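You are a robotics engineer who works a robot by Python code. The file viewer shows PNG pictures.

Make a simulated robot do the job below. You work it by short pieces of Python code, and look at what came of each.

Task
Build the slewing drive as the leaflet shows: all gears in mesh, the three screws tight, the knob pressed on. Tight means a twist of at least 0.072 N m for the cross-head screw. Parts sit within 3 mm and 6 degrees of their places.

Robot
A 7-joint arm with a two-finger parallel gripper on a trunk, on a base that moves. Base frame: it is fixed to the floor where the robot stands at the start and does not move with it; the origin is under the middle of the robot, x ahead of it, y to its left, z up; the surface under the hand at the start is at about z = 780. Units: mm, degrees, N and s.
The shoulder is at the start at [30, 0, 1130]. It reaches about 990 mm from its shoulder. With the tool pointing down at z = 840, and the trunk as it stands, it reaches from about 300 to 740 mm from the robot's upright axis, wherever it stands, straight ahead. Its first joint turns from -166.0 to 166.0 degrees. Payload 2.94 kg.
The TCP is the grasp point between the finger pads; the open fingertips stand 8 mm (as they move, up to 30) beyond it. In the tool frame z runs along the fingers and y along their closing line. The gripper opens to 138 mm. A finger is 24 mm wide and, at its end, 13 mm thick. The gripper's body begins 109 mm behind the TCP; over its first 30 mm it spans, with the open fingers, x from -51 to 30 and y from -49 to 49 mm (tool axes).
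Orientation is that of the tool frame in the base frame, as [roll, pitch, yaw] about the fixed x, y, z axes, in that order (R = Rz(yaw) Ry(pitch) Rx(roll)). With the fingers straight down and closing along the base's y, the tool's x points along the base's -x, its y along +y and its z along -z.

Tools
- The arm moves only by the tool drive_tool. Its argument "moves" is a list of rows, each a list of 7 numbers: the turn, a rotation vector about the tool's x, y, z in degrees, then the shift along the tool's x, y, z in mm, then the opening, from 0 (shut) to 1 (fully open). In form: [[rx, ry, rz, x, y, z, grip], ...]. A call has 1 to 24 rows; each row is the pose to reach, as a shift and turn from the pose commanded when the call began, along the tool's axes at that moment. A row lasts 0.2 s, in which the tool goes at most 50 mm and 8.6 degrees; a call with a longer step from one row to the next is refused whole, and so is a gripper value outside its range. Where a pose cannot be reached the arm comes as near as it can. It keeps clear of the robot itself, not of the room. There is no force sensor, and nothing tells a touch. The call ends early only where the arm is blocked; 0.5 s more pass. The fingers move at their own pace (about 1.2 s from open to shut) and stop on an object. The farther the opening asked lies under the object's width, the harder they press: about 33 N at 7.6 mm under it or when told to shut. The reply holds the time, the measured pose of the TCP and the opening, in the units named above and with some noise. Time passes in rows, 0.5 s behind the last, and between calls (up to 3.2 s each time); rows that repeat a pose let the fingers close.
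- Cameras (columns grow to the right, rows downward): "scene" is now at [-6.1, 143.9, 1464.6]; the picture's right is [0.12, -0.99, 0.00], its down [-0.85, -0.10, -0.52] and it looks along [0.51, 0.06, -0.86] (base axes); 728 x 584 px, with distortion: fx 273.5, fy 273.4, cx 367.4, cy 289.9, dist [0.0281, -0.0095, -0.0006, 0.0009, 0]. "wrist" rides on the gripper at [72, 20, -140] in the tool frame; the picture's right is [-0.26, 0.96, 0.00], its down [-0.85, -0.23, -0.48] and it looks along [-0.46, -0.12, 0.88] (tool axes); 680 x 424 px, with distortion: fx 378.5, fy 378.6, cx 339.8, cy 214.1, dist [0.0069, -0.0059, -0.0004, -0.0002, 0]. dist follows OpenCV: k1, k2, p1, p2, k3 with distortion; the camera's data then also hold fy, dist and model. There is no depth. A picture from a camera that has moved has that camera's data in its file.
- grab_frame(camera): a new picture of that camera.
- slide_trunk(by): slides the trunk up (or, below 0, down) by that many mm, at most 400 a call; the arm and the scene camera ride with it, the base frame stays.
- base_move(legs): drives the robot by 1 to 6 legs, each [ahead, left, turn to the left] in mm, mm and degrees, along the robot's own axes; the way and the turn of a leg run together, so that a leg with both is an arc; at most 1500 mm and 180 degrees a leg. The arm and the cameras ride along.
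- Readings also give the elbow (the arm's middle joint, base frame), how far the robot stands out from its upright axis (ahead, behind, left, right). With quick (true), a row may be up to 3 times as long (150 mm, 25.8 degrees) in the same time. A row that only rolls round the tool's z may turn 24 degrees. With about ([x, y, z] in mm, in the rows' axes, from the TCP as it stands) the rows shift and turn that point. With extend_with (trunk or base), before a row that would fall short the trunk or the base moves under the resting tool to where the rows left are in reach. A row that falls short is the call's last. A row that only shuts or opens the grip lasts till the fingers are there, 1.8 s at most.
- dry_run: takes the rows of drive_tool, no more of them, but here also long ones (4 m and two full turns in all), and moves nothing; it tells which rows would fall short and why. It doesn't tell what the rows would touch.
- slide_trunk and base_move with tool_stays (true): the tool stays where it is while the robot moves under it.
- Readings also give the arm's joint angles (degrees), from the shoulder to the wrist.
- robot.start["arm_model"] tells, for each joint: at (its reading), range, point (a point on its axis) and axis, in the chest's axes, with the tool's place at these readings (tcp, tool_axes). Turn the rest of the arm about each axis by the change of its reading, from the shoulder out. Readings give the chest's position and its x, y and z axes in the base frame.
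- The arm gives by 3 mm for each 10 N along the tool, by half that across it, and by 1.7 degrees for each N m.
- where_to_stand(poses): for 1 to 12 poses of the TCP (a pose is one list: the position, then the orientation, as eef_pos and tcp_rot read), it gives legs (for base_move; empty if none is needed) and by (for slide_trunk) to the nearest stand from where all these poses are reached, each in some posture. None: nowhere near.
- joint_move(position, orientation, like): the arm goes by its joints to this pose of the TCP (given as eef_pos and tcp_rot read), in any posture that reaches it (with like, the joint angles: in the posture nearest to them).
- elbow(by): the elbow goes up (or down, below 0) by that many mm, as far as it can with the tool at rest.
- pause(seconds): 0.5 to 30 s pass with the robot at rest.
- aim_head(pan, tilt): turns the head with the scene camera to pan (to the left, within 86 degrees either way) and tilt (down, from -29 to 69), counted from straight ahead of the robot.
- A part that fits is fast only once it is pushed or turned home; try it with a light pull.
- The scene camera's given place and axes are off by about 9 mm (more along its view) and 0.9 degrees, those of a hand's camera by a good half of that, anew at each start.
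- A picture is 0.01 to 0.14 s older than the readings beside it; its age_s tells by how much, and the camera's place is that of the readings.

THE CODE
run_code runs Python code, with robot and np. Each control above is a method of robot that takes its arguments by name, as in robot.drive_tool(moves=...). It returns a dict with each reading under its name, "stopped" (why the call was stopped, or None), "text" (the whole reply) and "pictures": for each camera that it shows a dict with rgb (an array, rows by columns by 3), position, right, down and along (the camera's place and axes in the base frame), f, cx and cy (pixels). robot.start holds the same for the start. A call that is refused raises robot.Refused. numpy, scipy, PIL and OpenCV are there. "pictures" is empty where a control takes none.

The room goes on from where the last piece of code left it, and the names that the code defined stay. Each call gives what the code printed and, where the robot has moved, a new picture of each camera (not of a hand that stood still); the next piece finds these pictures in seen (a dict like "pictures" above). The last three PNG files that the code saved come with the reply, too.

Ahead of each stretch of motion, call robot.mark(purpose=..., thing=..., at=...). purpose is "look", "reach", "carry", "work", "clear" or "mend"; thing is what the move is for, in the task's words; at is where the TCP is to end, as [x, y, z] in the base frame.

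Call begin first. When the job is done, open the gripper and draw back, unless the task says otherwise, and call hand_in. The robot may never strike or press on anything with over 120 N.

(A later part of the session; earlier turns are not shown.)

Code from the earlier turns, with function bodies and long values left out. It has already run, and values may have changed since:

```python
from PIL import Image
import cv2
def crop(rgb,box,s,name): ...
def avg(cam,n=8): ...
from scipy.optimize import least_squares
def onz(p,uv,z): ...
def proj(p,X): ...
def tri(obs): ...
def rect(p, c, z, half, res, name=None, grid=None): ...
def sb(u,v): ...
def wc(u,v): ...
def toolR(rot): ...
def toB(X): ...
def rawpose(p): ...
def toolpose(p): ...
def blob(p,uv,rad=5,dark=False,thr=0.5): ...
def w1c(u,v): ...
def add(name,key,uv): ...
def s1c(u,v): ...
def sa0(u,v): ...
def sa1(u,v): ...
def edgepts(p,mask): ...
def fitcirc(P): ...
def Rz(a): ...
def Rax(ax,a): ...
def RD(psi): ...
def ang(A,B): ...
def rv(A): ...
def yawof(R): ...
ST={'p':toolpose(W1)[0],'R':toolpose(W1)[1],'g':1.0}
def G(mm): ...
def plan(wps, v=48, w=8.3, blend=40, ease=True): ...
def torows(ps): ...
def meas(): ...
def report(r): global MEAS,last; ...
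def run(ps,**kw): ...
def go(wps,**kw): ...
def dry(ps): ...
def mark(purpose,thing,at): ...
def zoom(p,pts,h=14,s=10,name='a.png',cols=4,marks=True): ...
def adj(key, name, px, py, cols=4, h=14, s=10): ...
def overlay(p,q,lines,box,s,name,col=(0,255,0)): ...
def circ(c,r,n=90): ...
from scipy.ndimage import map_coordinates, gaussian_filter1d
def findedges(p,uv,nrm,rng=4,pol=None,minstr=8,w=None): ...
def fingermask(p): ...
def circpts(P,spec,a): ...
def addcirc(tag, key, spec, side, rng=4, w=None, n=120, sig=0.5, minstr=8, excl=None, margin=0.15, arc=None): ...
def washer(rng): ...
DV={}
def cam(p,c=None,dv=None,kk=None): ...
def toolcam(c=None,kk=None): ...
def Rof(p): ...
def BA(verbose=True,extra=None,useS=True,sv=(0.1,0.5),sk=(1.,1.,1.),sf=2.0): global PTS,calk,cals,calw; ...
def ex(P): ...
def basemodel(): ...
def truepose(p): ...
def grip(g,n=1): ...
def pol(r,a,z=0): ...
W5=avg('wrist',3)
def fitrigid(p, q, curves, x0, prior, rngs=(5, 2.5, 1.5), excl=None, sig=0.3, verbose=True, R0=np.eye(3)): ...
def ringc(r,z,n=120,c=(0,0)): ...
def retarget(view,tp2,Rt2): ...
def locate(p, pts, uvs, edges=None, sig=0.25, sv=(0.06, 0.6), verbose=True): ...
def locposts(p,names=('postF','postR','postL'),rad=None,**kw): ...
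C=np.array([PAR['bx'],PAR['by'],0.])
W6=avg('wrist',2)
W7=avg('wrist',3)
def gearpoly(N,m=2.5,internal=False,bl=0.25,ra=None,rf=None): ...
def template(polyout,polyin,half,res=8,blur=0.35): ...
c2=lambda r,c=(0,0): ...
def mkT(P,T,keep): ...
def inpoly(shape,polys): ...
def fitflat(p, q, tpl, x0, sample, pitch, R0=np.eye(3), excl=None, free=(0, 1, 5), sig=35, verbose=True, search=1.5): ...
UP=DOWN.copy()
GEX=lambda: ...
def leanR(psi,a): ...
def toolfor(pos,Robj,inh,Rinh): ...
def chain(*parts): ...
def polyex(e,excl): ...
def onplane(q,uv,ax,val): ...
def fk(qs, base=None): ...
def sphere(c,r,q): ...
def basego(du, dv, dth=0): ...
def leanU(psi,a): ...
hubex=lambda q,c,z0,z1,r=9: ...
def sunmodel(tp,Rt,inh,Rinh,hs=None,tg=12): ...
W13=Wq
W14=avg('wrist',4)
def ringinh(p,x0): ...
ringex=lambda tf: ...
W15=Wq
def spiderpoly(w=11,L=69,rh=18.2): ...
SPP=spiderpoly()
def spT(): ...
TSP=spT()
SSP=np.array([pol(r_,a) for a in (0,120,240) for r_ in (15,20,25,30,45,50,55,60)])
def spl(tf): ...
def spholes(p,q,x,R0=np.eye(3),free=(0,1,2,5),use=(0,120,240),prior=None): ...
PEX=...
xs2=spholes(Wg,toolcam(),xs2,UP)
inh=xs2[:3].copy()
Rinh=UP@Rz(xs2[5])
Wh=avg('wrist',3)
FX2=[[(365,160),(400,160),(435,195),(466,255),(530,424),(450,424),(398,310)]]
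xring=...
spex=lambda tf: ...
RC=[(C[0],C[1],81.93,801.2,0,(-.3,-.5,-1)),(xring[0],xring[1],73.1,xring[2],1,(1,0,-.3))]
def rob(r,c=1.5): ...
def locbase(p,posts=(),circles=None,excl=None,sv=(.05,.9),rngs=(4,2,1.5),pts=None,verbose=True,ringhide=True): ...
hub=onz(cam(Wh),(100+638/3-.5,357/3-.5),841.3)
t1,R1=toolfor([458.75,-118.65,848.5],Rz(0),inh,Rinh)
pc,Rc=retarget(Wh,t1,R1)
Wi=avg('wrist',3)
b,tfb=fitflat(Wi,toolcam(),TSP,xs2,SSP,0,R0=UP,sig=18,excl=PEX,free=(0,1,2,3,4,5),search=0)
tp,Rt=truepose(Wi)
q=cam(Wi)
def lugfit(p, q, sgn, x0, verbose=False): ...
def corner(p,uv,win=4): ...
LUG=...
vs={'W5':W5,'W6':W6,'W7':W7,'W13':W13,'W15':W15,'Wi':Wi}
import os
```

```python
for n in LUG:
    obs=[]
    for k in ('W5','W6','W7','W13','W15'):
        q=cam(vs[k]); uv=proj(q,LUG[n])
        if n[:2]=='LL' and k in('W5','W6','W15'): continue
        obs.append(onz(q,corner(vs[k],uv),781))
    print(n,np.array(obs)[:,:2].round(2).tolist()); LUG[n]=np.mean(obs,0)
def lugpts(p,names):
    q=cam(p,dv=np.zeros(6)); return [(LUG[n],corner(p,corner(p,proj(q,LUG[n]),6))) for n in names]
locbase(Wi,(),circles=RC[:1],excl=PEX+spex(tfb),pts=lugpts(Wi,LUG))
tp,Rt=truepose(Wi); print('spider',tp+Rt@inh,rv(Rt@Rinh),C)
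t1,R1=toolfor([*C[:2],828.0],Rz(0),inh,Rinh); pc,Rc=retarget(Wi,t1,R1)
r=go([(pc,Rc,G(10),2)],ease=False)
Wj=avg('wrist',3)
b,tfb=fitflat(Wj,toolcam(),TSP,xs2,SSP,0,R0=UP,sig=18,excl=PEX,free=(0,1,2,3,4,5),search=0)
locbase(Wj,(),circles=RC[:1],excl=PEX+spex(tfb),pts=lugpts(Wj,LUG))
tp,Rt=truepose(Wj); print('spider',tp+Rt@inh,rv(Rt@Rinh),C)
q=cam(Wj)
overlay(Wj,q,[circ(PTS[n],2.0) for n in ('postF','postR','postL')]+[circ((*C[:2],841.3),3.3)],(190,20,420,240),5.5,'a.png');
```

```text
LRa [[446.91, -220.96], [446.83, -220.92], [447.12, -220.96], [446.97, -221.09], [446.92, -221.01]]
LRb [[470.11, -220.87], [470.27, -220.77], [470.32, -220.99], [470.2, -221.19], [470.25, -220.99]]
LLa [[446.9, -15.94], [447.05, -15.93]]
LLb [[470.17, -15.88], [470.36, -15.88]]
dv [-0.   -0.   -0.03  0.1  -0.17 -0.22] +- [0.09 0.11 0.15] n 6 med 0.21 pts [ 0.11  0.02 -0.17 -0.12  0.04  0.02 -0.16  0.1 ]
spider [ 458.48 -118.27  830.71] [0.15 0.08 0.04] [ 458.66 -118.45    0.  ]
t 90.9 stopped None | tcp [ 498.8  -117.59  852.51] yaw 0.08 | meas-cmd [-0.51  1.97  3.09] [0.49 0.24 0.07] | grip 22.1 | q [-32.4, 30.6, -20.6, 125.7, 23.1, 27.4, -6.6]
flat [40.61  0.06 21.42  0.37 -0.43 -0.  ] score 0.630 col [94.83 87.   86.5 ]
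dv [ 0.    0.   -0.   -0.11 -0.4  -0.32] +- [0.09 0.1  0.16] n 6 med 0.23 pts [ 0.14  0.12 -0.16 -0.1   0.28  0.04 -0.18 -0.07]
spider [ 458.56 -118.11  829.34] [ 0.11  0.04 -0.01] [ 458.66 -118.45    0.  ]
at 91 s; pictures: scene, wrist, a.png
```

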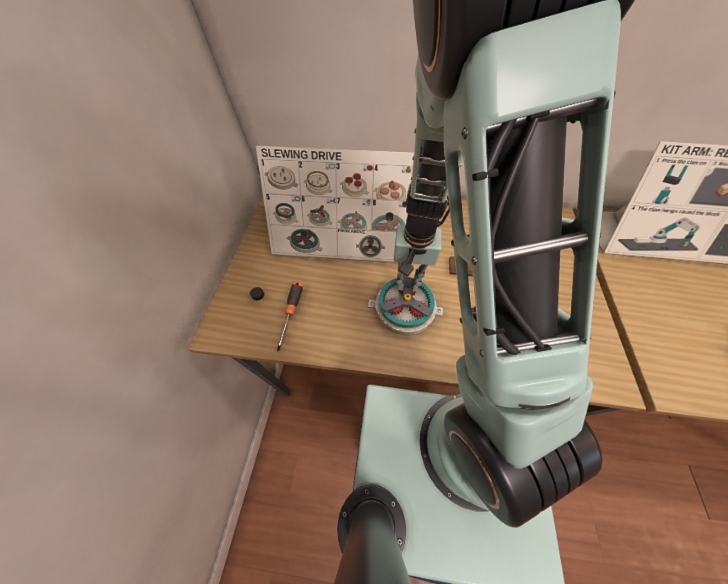

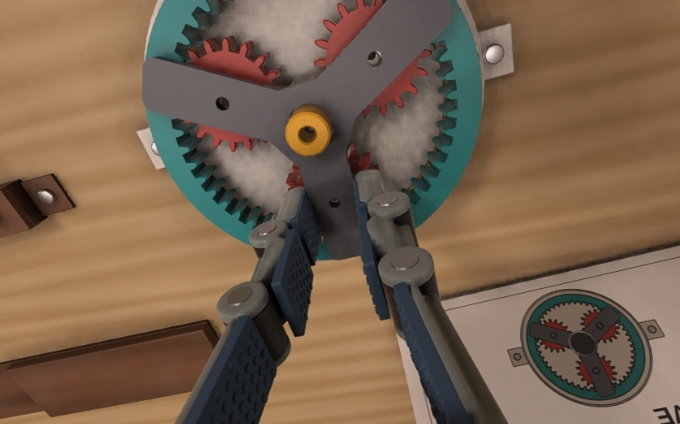

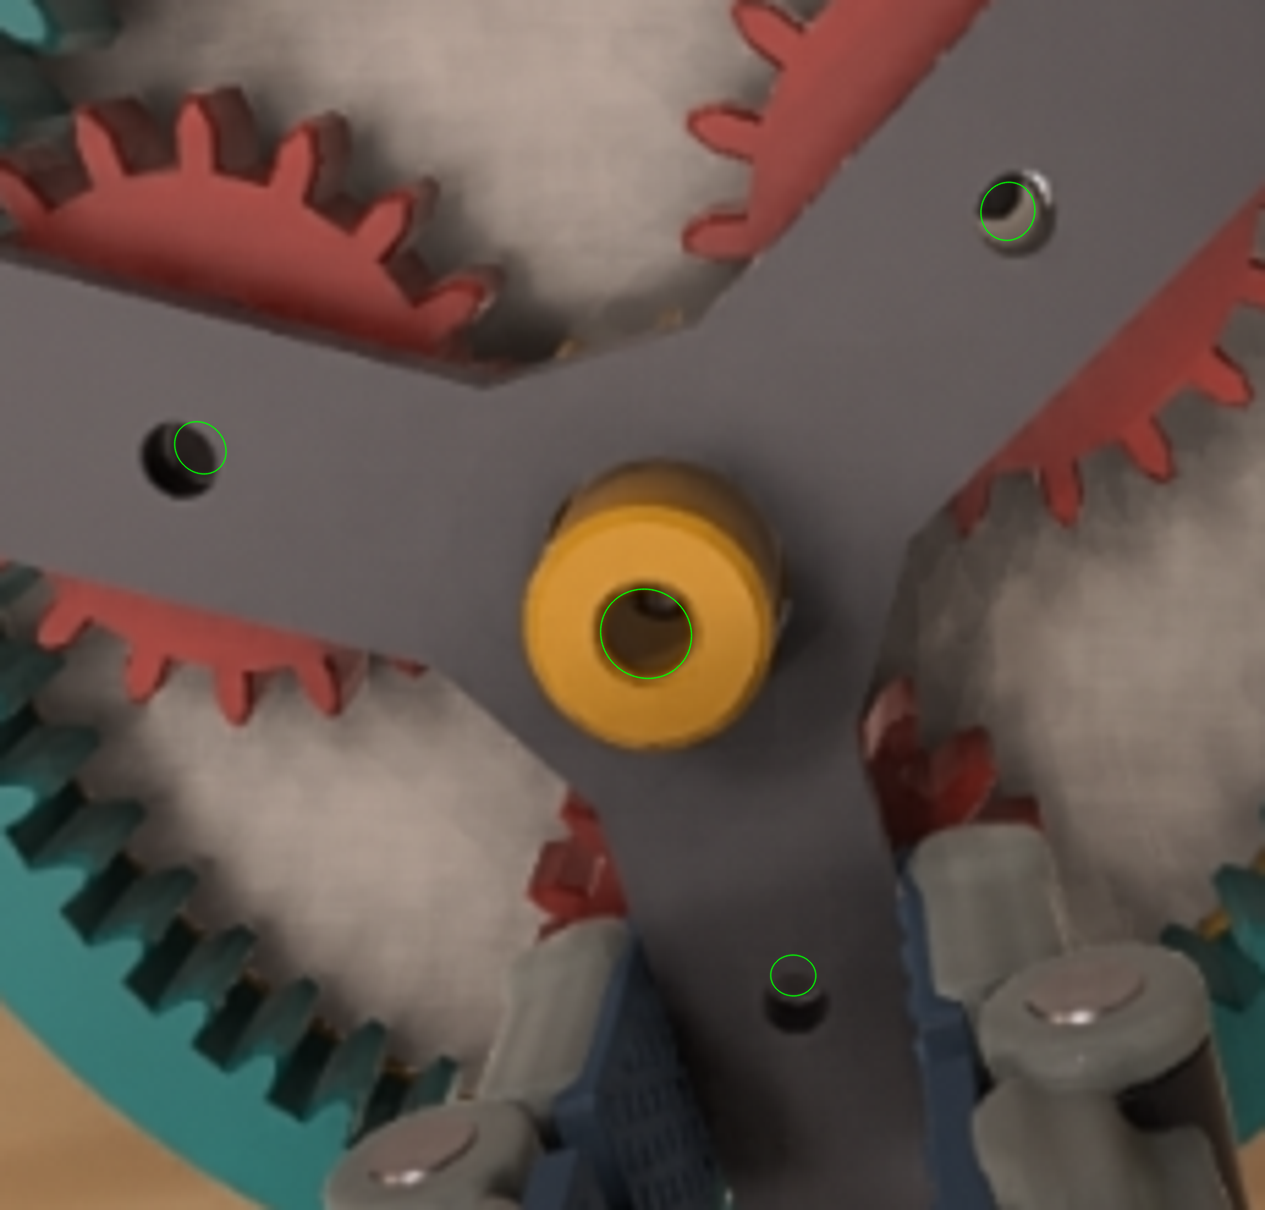

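```python
p0=ST['p']+[0.05,-0.3,1.2];R0=ST['R'].copy()
mark('clear','spider',(497,-135,895))
r=run(chain(([(p0,R0,G(10))],),('hold',1,None),('hold',1,G(32)),('hold',1,None),([(p0+[0,0,25],R0,G(32),14),((498,-135,897),RD(5),G(32))],dict(blend=8))))
W17=avg('wrist',4)
locbase(W17,(),circles=RC[:1],excl=PEX+FX2,pts=lugpts(W17,LUG))
xsp=spholes(W17,cam(W17),[*C[:2],829.3,0,0,0])
xsp2,tf=fitflat(W17,cam(W17),TSP,[*C[:2],829.3,0,0,0],SSP,0,sig=18,excl=FX2,free=(0,1,5),search=0)
VS={'W5':W5,'W6':W6,'W7':W7,'W15':W15,'W14':W14,'Wj':Wj,'W17':W17}
T=[]
for k,p in VS.items():
    n='scr3' if k=='W14' else 'scr1'
    zoom(p,[(k,proj(cam(p),PTS[n]))],h=20,s=8,name='a.png',cols=1); T.append(np.array(Image.open('a.png')))
T.append(0*T[0]); Image.fromarray(np.vstack([np.hstack(T[:4]),np.hstack(T[4:])])).save('a.png'); print([PTS[n] for n in ('scr1','scr2','scr3')])
```

```text
t 93.0 stopped None | tcp [ 497.48 -132.9   897.75] yaw 4.85 | meas-cmd [-0.52  2.1   0.75] [ 0.41  0.2  -0.15] | grip 32.7 | q [-32.8, 23.4, -23.6, 126.0, 17.4, 33.6, -8.7]
dv [ 0.    0.   -0.01  0.04 -0.46  1.23] +- [0.13 0.13 0.16] n 16 med 0.05 pts [-0.12  0.05  0.06 -0.05  0.16 -0.12 -0.01  0.19]
holes [ 458.49 -118.37  831.75    0.      0.      0.24] [-0.16 -0.56  0.46  0.14 -0.34  0.36]
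flat [ 458.46 -118.06  829.3     0.      0.      0.21] score 0.557 col [91.38 83.62 83.  ]
[array([ 469.23, -322.09,  802.68]), array([ 469.06, -358.05,  803.3 ]), array([ 468.83, -394.65,  802.62])]
at 93 s; pictures: scene, wrist, a.png
```

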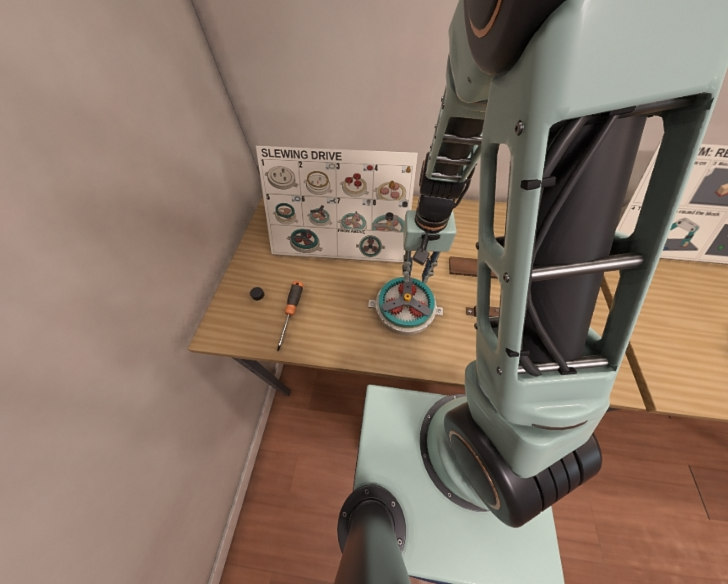

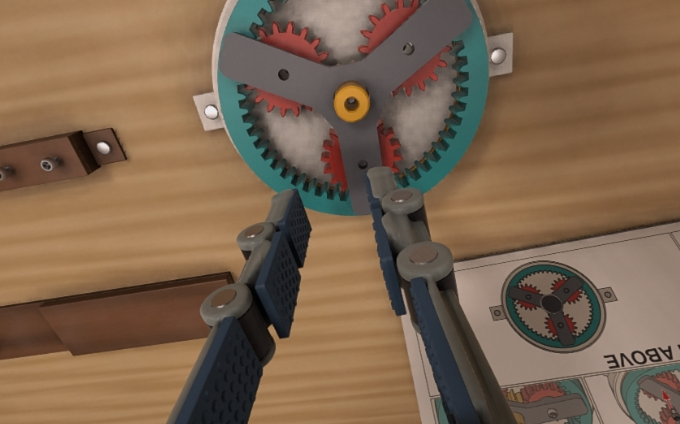

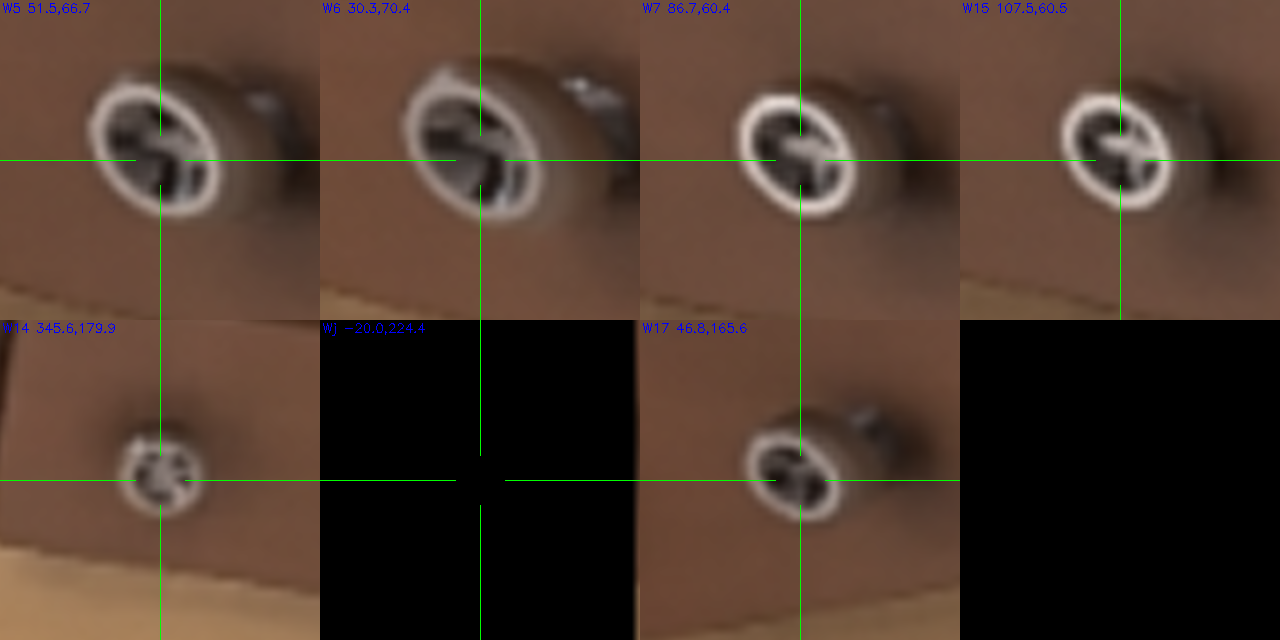

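```python
s1=np.array([469.0,-322.2,803.0])
mark('reach','screw 1',s1+[0,0,26])
off=np.array([-1,2,0.8])
r=go([(s1+[5,25,75]-off,RD(75),G(24)),(s1+[0,0,44]-off,RD(90),G(22),22)],blend=20)
Wg=avg('wrist',4); q=cam(Wg); W18=Wg
zoom(Wg,[(n,proj(q,PTS[n])) for n in ('scr1','scr2','scr3')],h=22,s=10,cols=3)
```

```text
t 95.7 stopped None | tcp [ 469.66 -322.71  847.03] yaw 89.83 | meas-cmd [-0.34  1.49  0.83] [ 0.5   0.28 -0.17] | grip 22.3 | q [15.7, 27.9, -2.1, 129.9, 3.5, 22.6, -111.0]
at 96 s; pictures: scene, wrist, a.png
```

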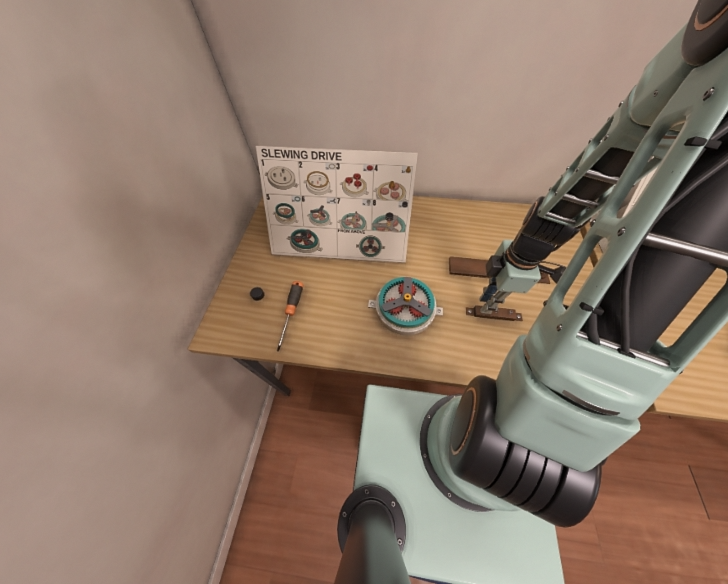

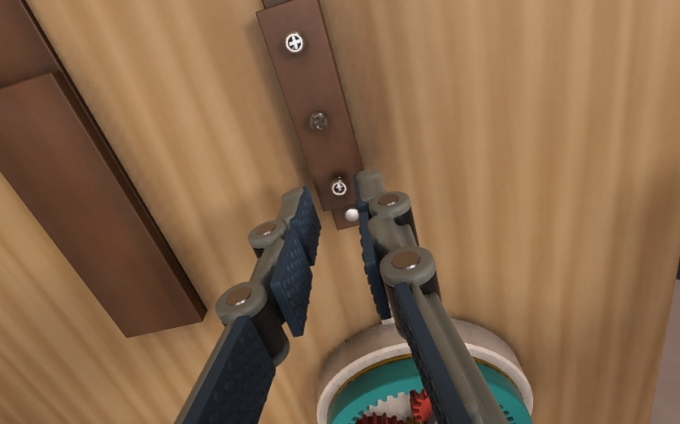

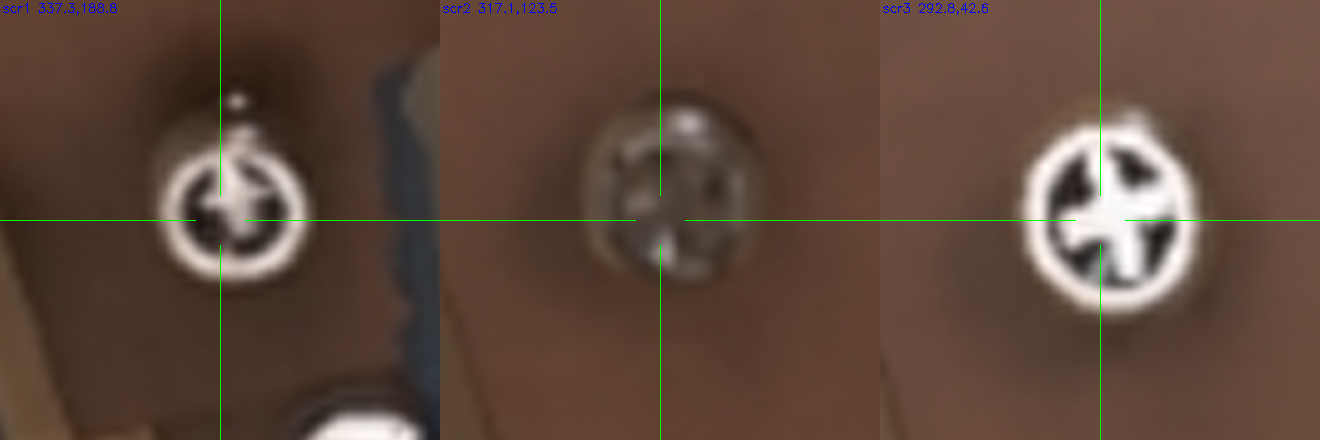

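```python
obs=[(cam(W5),(50.9,65.45)),(cam(W6),(29.3,69.15)),(cam(W7),(86.3,59.8)),(cam(W15),(107,59.25)),(cam(W17),(45.9,165.0))]
print(tri(obs)); X,e=tri(obs+[(q,(338.65,188.2))]); print(X,e)
print(onz(q,[(338.65,188.2),(318.4,121.6),(293.9,42.45)],X[2]))
def scrmodel(c,h=3.2,r=4,zb=795): return [circ(c,3.65),(circ(c-[0,0,.6],r),(255,0,0)),(circ(c-[0,0,h],r),(0,0,255)),(circ((c[0],c[1],zb),2),(255,255,0))]
X0=tri(obs)[0]
a=overlay(W6,cam(W6),scrmodel(X0),(10,45,70,95),11,None); b=overlay(W17,cam(W17),scrmodel(X0),(25,140,85,190),11,None)
c_=overlay(W6,cam(W6),[],(10,45,70,95),11,None); d=overlay(W17,cam(W17),[],(25,140,85,190),11,None)
Image.fromarray(np.vstack([np.hstack([a,b]),np.hstack([c_,d])])).save('a.png')
print('holder top',tri([(cam(W6),(83,103)),(cam(W15),(144,86))]))
```

```text
(array([ 468.65, -322.09,  803.08]), [0.2, 0.21, 0.52, 0.28, 0.06])
[ 468.67 -322.26  802.84] [0.15, 0.22, 0.62, 0.18, 0.14, 0.46]
[[ 468.43 -322.31  802.84]
 [ 468.28 -358.64  802.84]
 [ 468.31 -394.58  802.84]]
holder top (array([ 482.02, -307.03,  791.96]), [0.18, 0.14])
at 96 s; pictures: a.png
```

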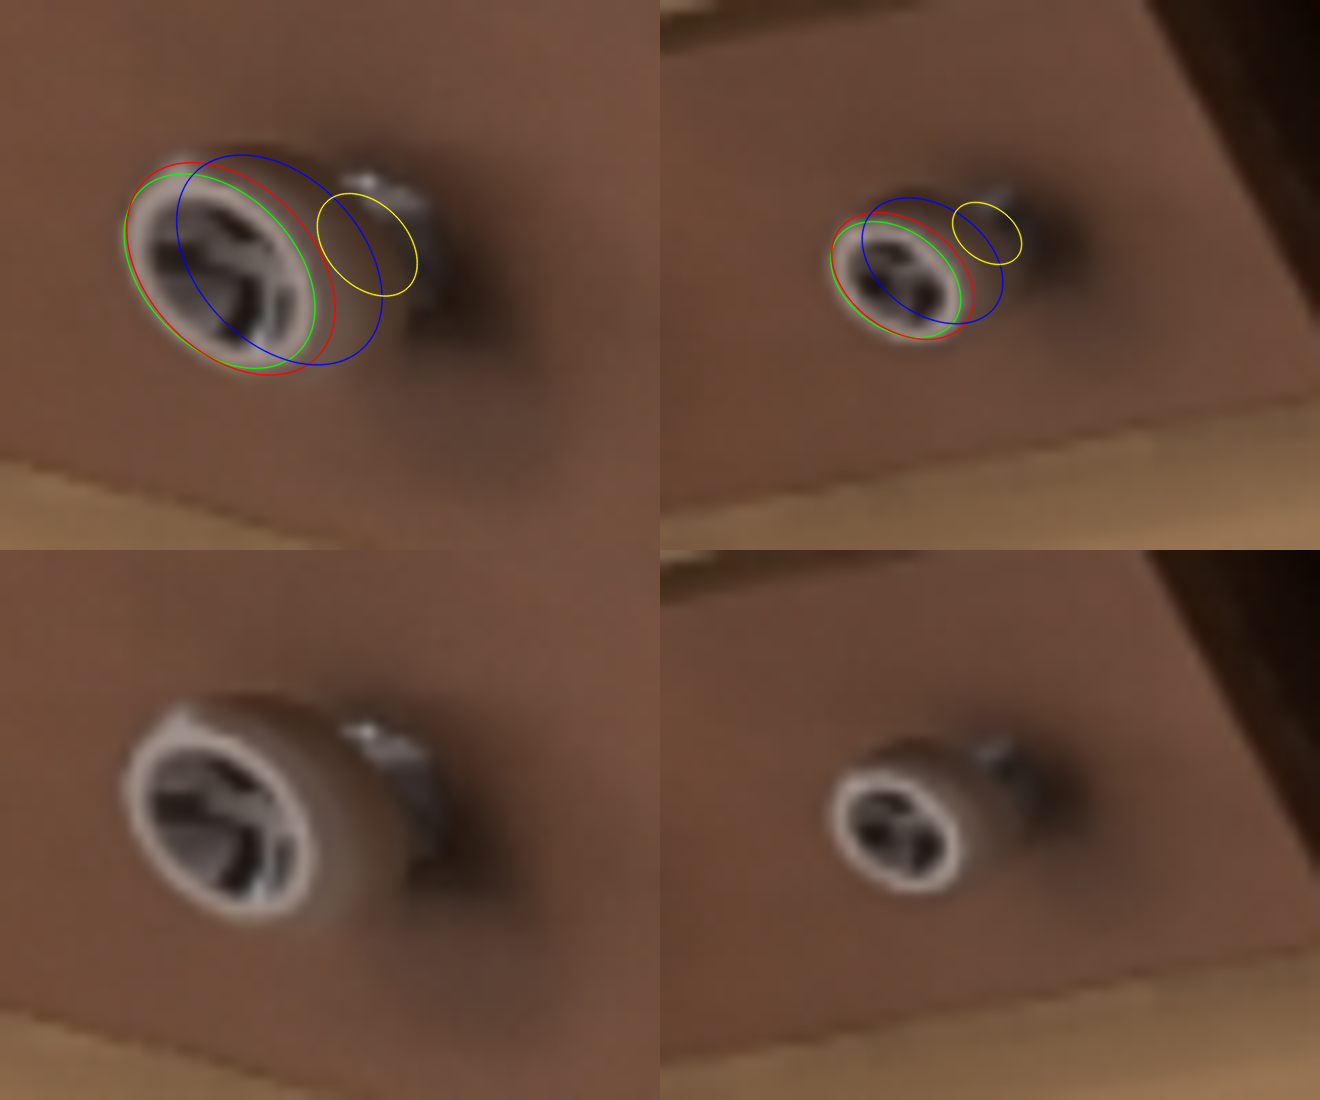

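```python
def ringfit(p,q,X,r=3.15,R0=np.eye(3),free=(0,1),verbose=True):
    # the bright flat rim on top of the screw head: ridge finder; X: guess of centre in q's frame; R0[:,2] the axis
    g=p['f32'].mean(2); a=np.linspace(0,2*np.pi,48,endpoint=False); N=np.c_[np.cos(a),np.sin(a),0*a]@R0.T; X=np.array(X,float); free=list(free)
    def sc(v):
        Y=X.copy(); Y[free]=v; s=0
        for rr,w in ((r,1),(r-1.0,-.5),(r+1.0,-.5)):
            uv=proj(q,Y+N*rr); s=s+w*map_coordinates(g,[uv[:,1],uv[:,0]],order=3,mode='nearest',prefilter=False)
        return -np.sign(s)@np.sqrt(abs(s))/len(s)
    from scipy.optimize import minimize
    best=min(((sc(X[free]+d),tuple(d)) for d in np.array(np.meshgrid(*[np.arange(-2,2.1,.5)]*len(free))).reshape(len(free),-1).T))
    s=minimize(sc,X[free]+best[1],method='Nelder-Mead',options={'initial_simplex':X[free]+best[1]+np.vstack([np.zeros(len(free)),np.eye(len(free))*.3]),'xatol':.005})
    Y=X.copy(); Y[free]=s.x
    if verbose: print('head',Y,'score %.1f'%-s.fun)
    return Y
hs=ringfit(Wg,q,[468.4,-322.3,803.0])
pc,Rc=retarget(toolpose(Wg),hs+[0,0,25.0],RD(90))
r=run(chain(([(pc,Rc,G(17))],dict(v=9))))
Wg=avg('wrist',3)
h=ringfit(Wg,toolcam(),[0,0,25.0]); 
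h2=ringfit(Wg,cam(Wg),hs)
overlay(Wg,toolcam(),[circ(h,3.15),circ((0,0,25),4.25)],(300,165,375,235),12,'a.png');
```

```text
head [ 468.31 -322.49  803.  ] score 8.7
t 96.8 stopped None | tcp [ 467.53 -321.26  828.14] yaw 89.80 | meas-cmd [-1.12  2.72  0.97] [ 0.47  0.66 -0.36] | grip 17.0 | q [15.3, 30.7, -2.3, 130.3, 3.1, 19.3, -110.3]
head [ 0.47 -1.02 25.  ] score 8.7
head [ 468.4  -321.69  803.  ] score 8.7
at 97 s; pictures: scene, wrist, a.png
```

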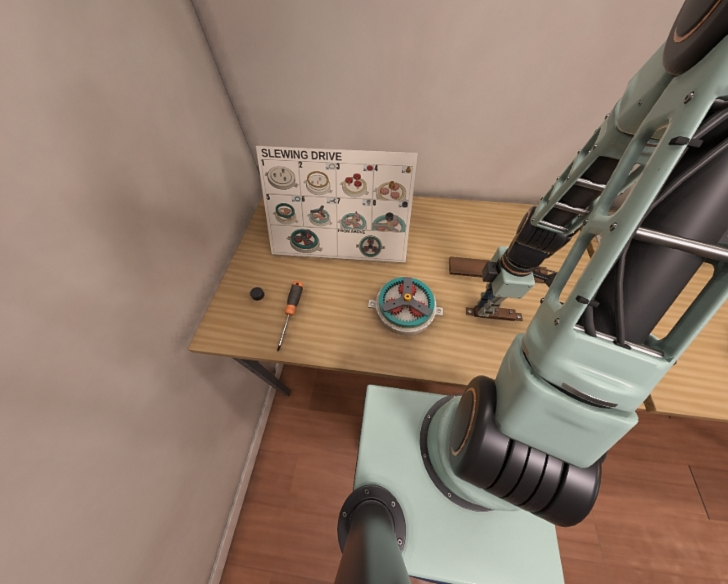

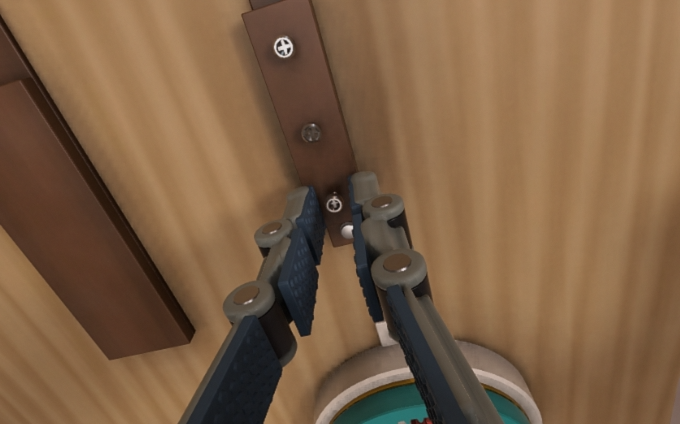

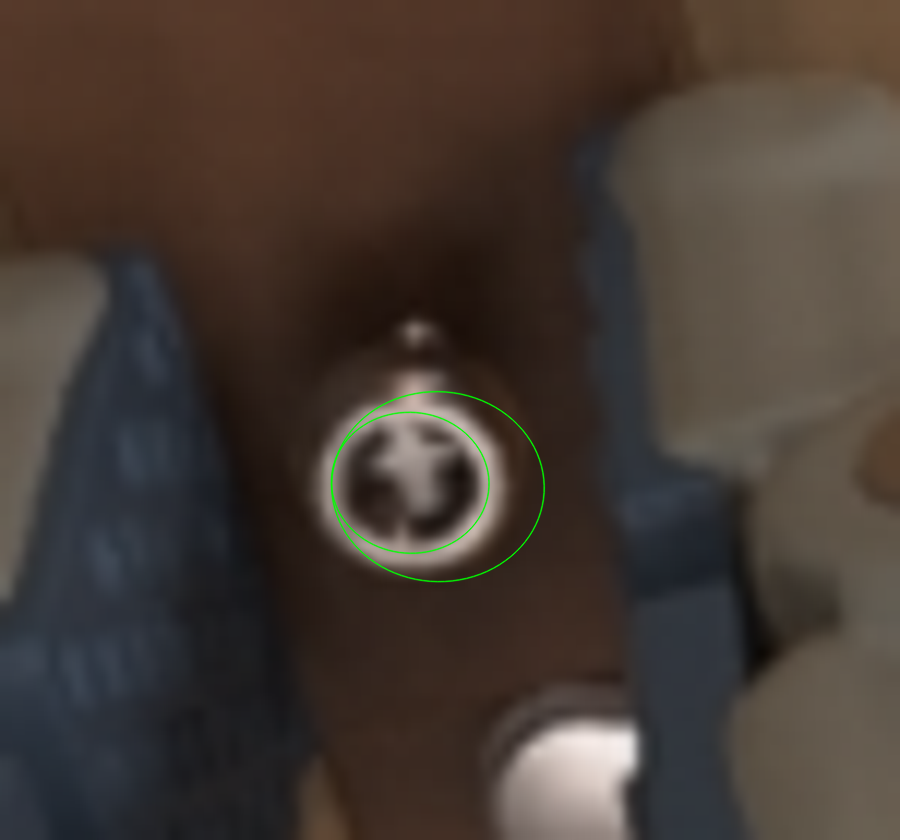

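```python
pc=ST['p']+ST['R']@np.array([h[0],h[1],0])
r=run(chain(([(pc,ST['R'],G(17))],),('hold',1,None),('hold',1,0.0)))
Wg=avg('wrist',3); h=ringfit(Wg,toolcam(),[0,0,25.0],r=3.35)
overlay(Wg,toolcam(),[circ(h,3.35)],(300,165,375,235),12,'a.png')
print(r['grip_width'])
if 7<r['grip_width']<10:
    hole=np.array([*PTS['postR'][:2],829.3])
    mark('carry','screw 1',hole+[0,0,35])
    p0=ST['p'].copy(); off=np.array([-.5,2,1.2])
    ps=plan([(p0+[0,0,22],ST['R'],0,10),(p0+[-4,20,62],RD(105),0),(hole+[0,-8,68]-off,RD(165),0),(hole+[0,0,53]-off,RD(170),0,14)],blend=14); dry(ps)
    r=run(ps)
    Wh=avg('wrist',4); crop(Wh['rgb'],(295,150,385,240),12,'b.png')
```

```text
t 98.0 stopped None | tcp [ 468.67 -321.41  827.82] yaw 90.43 | meas-cmd [-0.99  3.05  0.64] [0.44 0.6  0.26] | grip 8.8 | q [15.3, 30.9, -2.2, 130.1, 3.0, 19.3, -110.6]
head [ 0.41 -0.14 25.  ] score 5.7
8.8
every row is in reach
t 101.3 stopped None | tcp [ 439.16 -149.38  883.34] yaw 170.01 | meas-cmd [-1.39  3.54  2.24] [0.2  0.11 0.01] | grip 8.8 | q [5.2, 19.0, 17.9, 137.5, -13.2, 24.9, -146.4]
at 101 s; pictures: scene, wrist, a.png, b.png
```

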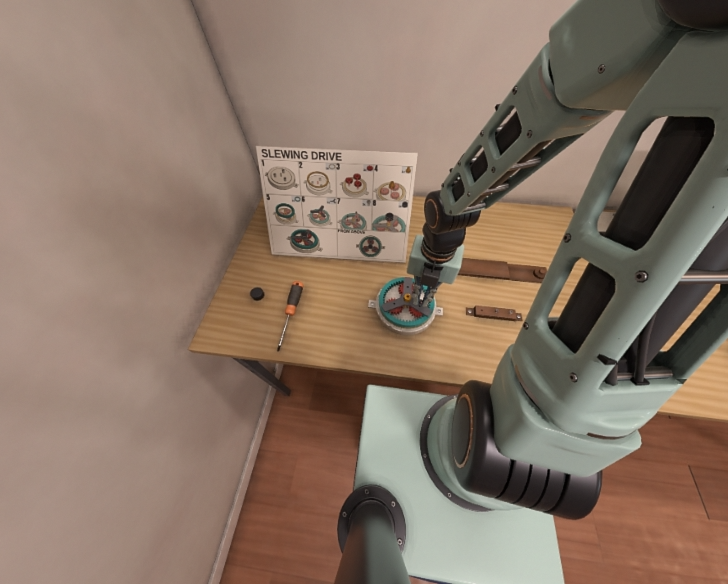

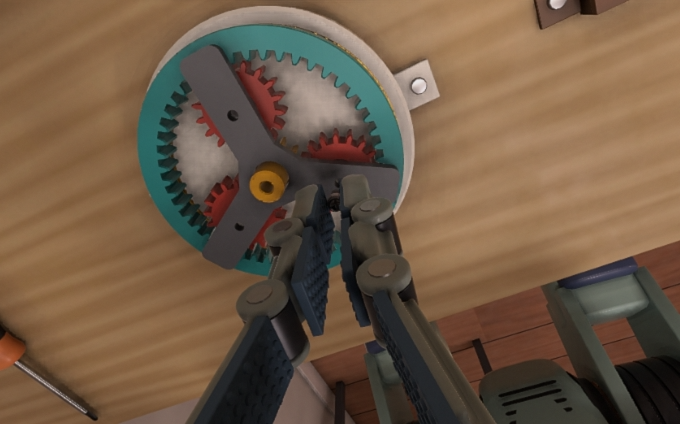

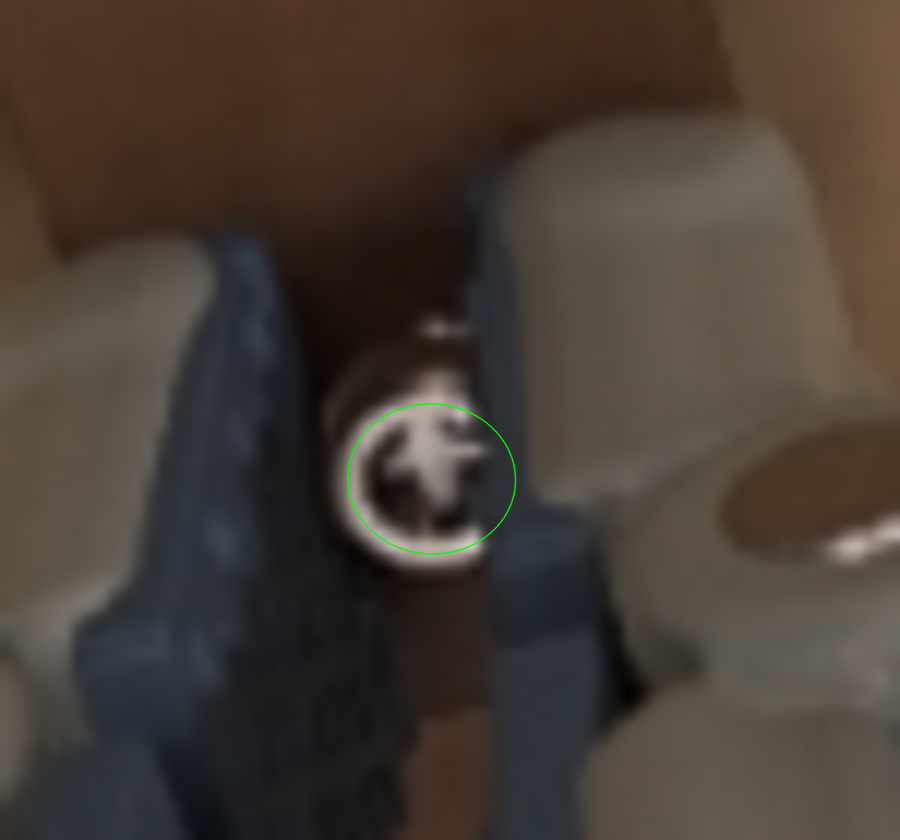

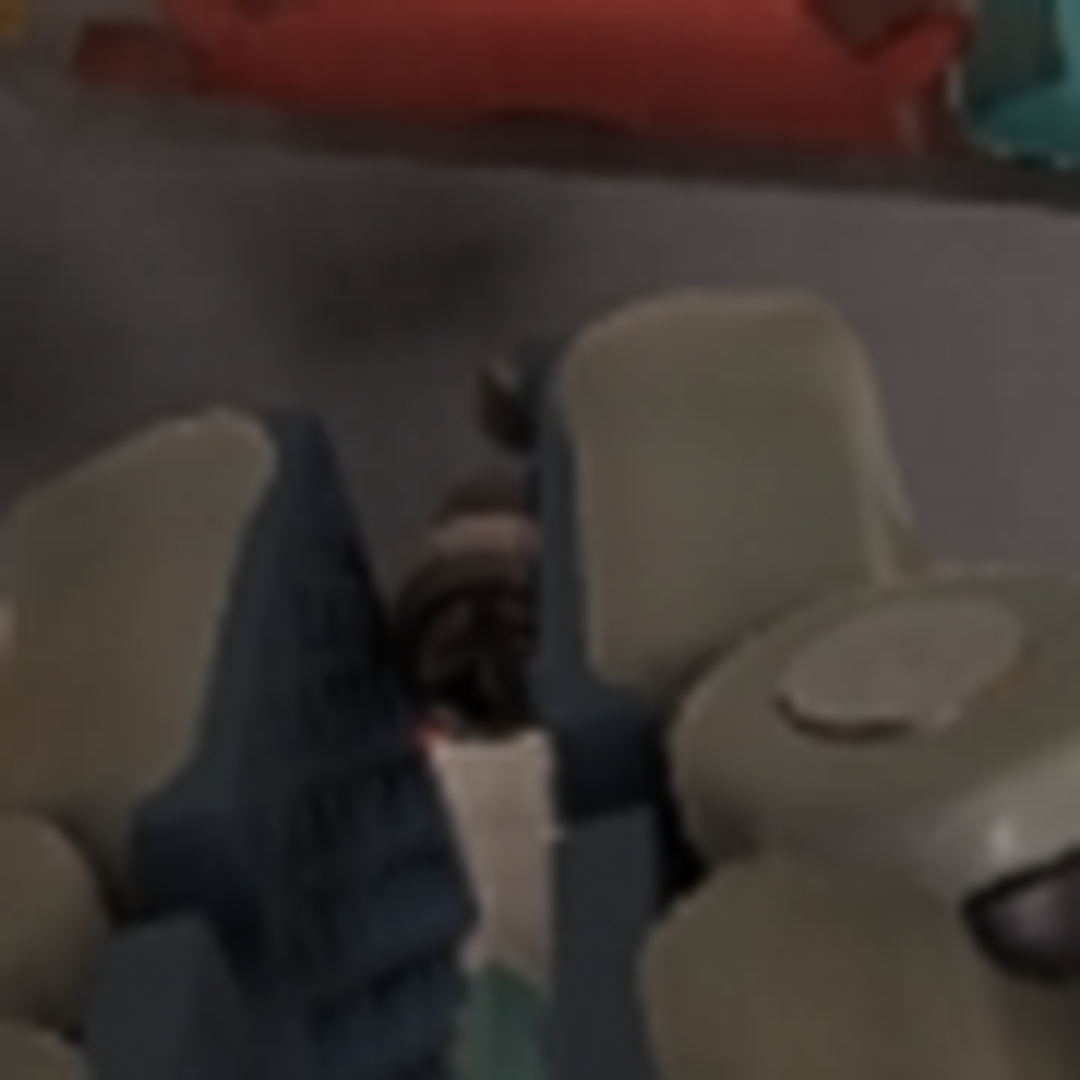

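```python
Wh=avg('wrist',10)
CEX=[[(335,172),(368,172),(398,205),(415,270),(495,424),(182,424),(235,300),(262,225),(295,182),(322,182)]]
def bright(p,gain=2.2,gam=.8):
    b=dict(p); b['rgb']=(np.clip(p['f32']*gain/255,0,1)**gam*255).astype(np.uint8); return b
xsp=np.array([458.47,-118.15,829.3,0,0,0.2])
HOLE={n:xsp[:3]+pol(37.5,a+xsp[5]) for n,a in (('F',0),('L',120),('R',240))}
spw=lambda q:[np.round(proj(q,np.c_[spiderpoly(13,71,20)@Rz(xsp[5])[:2,:2].T+xsp[:2],np.full(len(SPP),829.3)])).tolist()]
xring[1]=-118.7
RC=[(C[0],C[1],81.93,801.2,0,(-.3,-.5,-1)),(xring[0],xring[1],73.1,xring[2],1,(1,0,-.3))]
locbase(Wh,(),circles=RC,excl=CEX+spw(cam(Wh)),pts=lugpts(Wh,('LRa','LRb')))
q=cam(Wh); tp,Rt=truepose(Wh)
print('spider in this view',fitflat(Wh,q,TSP,xsp,SSP,0,sig=18,excl=CEX,free=(0,1,5),search=0)[0])
print('tool',tp,'hole in tool',Rt.T@(HOLE['R']-tp),'post in tool',Rt.T@(PTS['postR']-tp))
L=[(circ((.4,-.1,25),3.5),(0,255,0)),(circ((.4,-.1,29.3),4.3),(0,0,255))]+[(circ((.4,-.1,29.3+l),2),c) for l,c in ((8,(255,255,0)),(10,(255,0,0)),(12,(0,255,255)))]+[((circ(HOLE['R'],2.6)-tp)@Rt,(255,0,255))]
a=overlay(bright(Wh),toolcam(),L,(318,175,354,220),18,None); b=overlay(bright(Wh),toolcam(),[],(318,175,354,220),18,None)
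Image.fromarray(np.hstack([a,b])).save('a.png')
```

```text
dv [ 0.06 -0.07  0.01  1.24 -1.02 -0.86] +- [0.09 0.08 0.12] n 115 med 0.34 pts [-0.42  0.25 -0.35 -0.31]
flat [ 458.08 -118.94  829.3     0.      0.     -0.14] score 0.565 col [68.9 63.1 62.8]
spider in this view [ 458.08 -118.94  829.3     0.      0.     -0.14]
tool [ 440.4  -150.4   882.48] hole in tool [-0.43  0.62 53.18] post in tool [-0.17  0.84 59.83]
at 101 s; pictures: a.png
```

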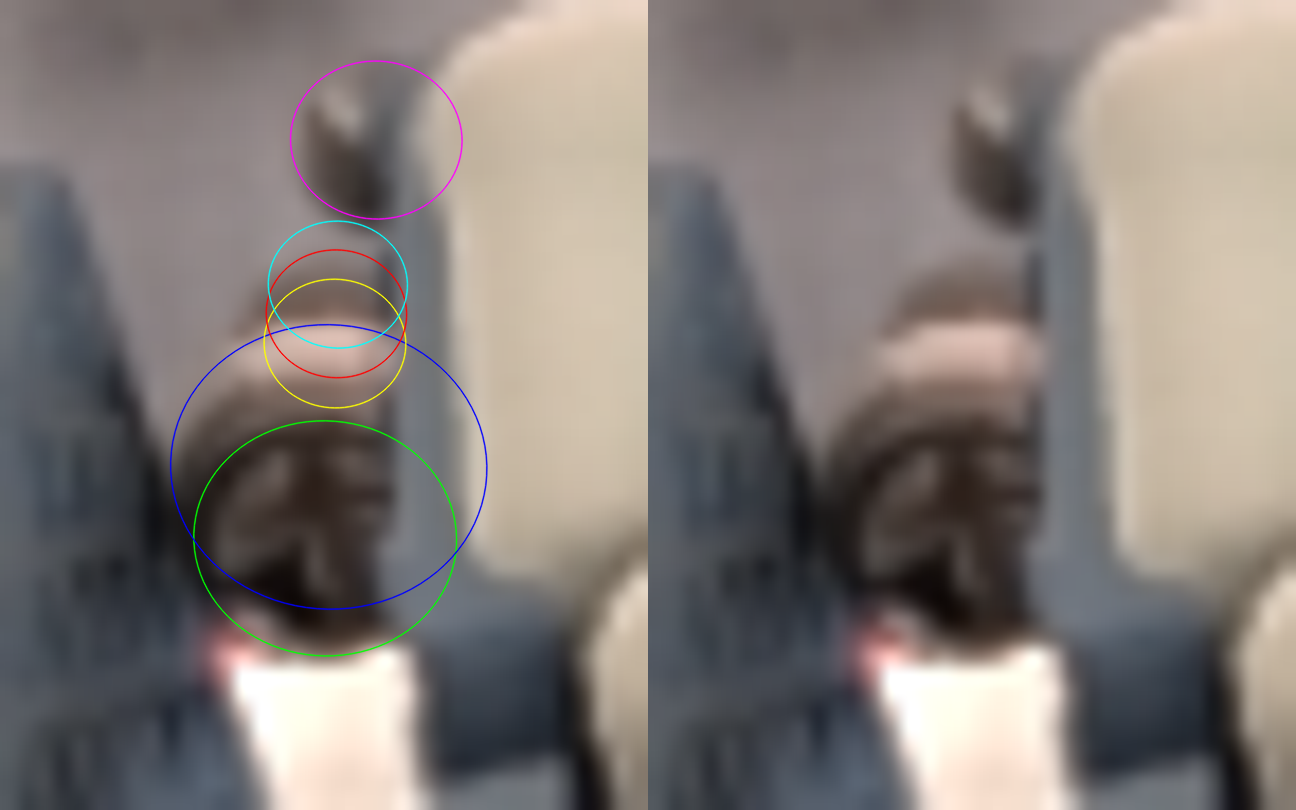

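```python
def spider_in_tool(p,excl,verbose=True):
    # spider fitted in this view with the reading's orientation; returns holes in the tool frame
    q=cam(p); tp,Rt=truepose(p)
    x,tf=fitflat(p,q,TSP,xsp,SSP,0,sig=18,excl=excl,free=(0,1,5),search=1,verbose=verbose)
    return {n:Rt.T@(x[:3]+pol(37.5,a+x[5])-tp) for n,a in (('F',0),('L',120),('R',240))},x
H,x=spider_in_tool(Wh,CEX); print(H['R'])
scr=np.array([0.35,-0.1,0])
d=H['R']-scr-[0,0,41.0]; tp,Rt=truepose(Wh)
pc,Rc=retarget(Wh,tp+Rt@d,RD(170))
r=go([(pc,Rc,0,5)],ease=False)
Wi=avg('wrist',6); locbase(Wi,(),circles=RC,excl=CEX+spw(cam(Wi)),pts=lugpts(Wi,('LRa','LRb')))
H,x=spider_in_tool(Wi,CEX); print(H['R'])
def showscr(p,H,name='a.png',z0=25,sx=.35):
    L=[(circ((sx,-.1,z0),3.5),(0,255,0)),(circ((sx,-.1,z0+4.3),4.3),(0,0,255)),(circ((sx,-.1,z0+13.5),2.2),(255,0,0)),(circ(H,2.6),(255,0,255))]
    a=overlay(bright(p),toolcam(),L,(318,175,354,220),18,None); b=overlay(bright(p),toolcam(),[],(318,175,354,220),18,None)
    Image.fromarray(np.hstack([a,b])).save(name)
showscr(Wi,H['R'])
```

```text
flat [ 458.07 -118.94  829.3     0.      0.     -0.14] score 0.565 col [68.9 63.1 62.8]
[-0.9   1.39 53.18]
t 102.3 stopped None | tcp [ 438.56 -151.4   870.57] yaw 169.80 | meas-cmd [-0.5   2.72  1.65] [ 0.32  0.07 -0.18] | grip 8.8 | q [4.2, 20.8, 16.6, 138.1, -14.8, 22.5, -145.0]
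dv [ 0.06 -0.06  0.03 -0.63 -0.8  -0.16] +- [0.08 0.07 0.11] n 105 med 0.29 pts [-0.49 -0.05 -0.45 -0.52]
flat [ 457.94 -118.34  829.3     0.      0.      0.  ] score 0.695 col [78.33 72.17 62.33]
[ 1.   -1.49 41.11]
at 102 s; pictures: scene, wrist, a.png
```

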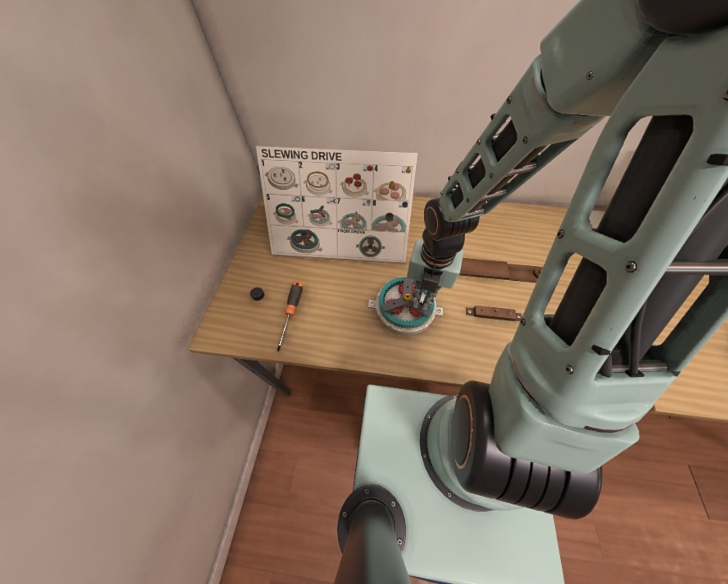

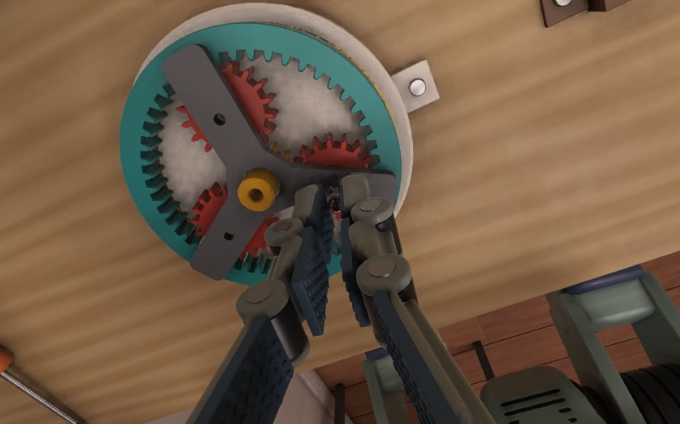

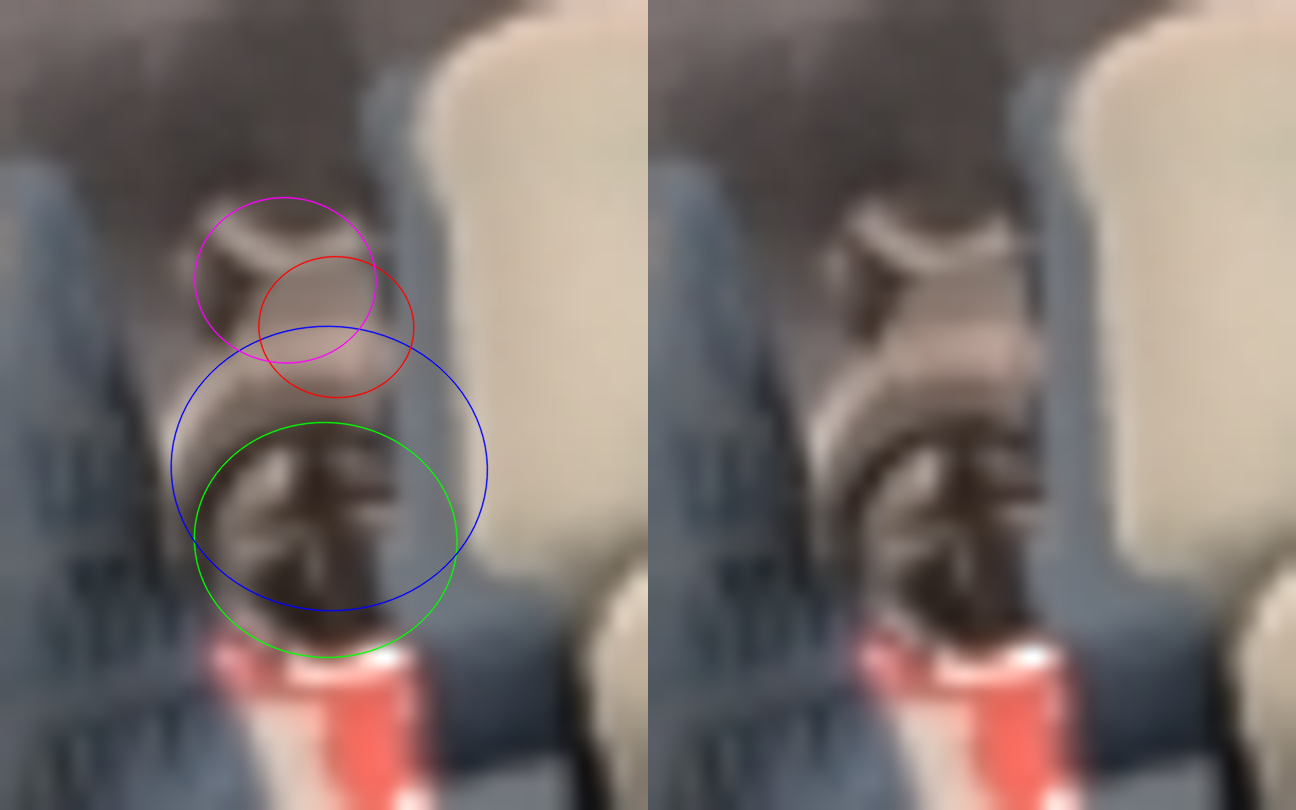

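```python
def nudge(p,dtool,psi,g=0,v=5):
    tp,Rt=truepose(p); pc,Rc=retarget(p,tp+Rt@np.array(dtool),RD(psi) if psi is not None else Rt)
    return go([(pc,Rc,g,v)],ease=False)
def look(lugs=('LRa','LRb'),n=4,excl=None):
    excl=excl or CEX
    p=avg('wrist',n); locbase(p,(),circles=RC,excl=excl+spw(cam(p)),pts=lugpts(p,lugs) if lugs else None)
    H,x=spider_in_tool(p,excl); return p,H
r=nudge(Wi,(H['R']-scr)*[.9,.9,0]+[0,0,.7],None)
Wi,H=look(); print(H['R']); showscr(Wi,H['R'])
```

```text
t 102.8 stopped None | tcp [ 438.93 -149.95  869.6 ] yaw 169.83 | meas-cmd [-0.92  3.04  1.38] [ 0.4   0.14 -0.15] | grip 8.8 | q [3.9, 21.2, 16.5, 137.9, -15.0, 22.4, -144.7]
dv [ 0.06 -0.07  0.03  0.26 -1.1  -0.72] +- [0.07 0.07 0.11] n 113 med 0.32 pts [-0.43  0.04 -0.22 -0.21]
flat [ 458.09 -118.42  829.3     0.      0.      0.06] score 0.675 col [80.   72.62 65.75]
[ 0.21 -0.04 39.58]
at 103 s; pictures: scene, wrist, a.png
```

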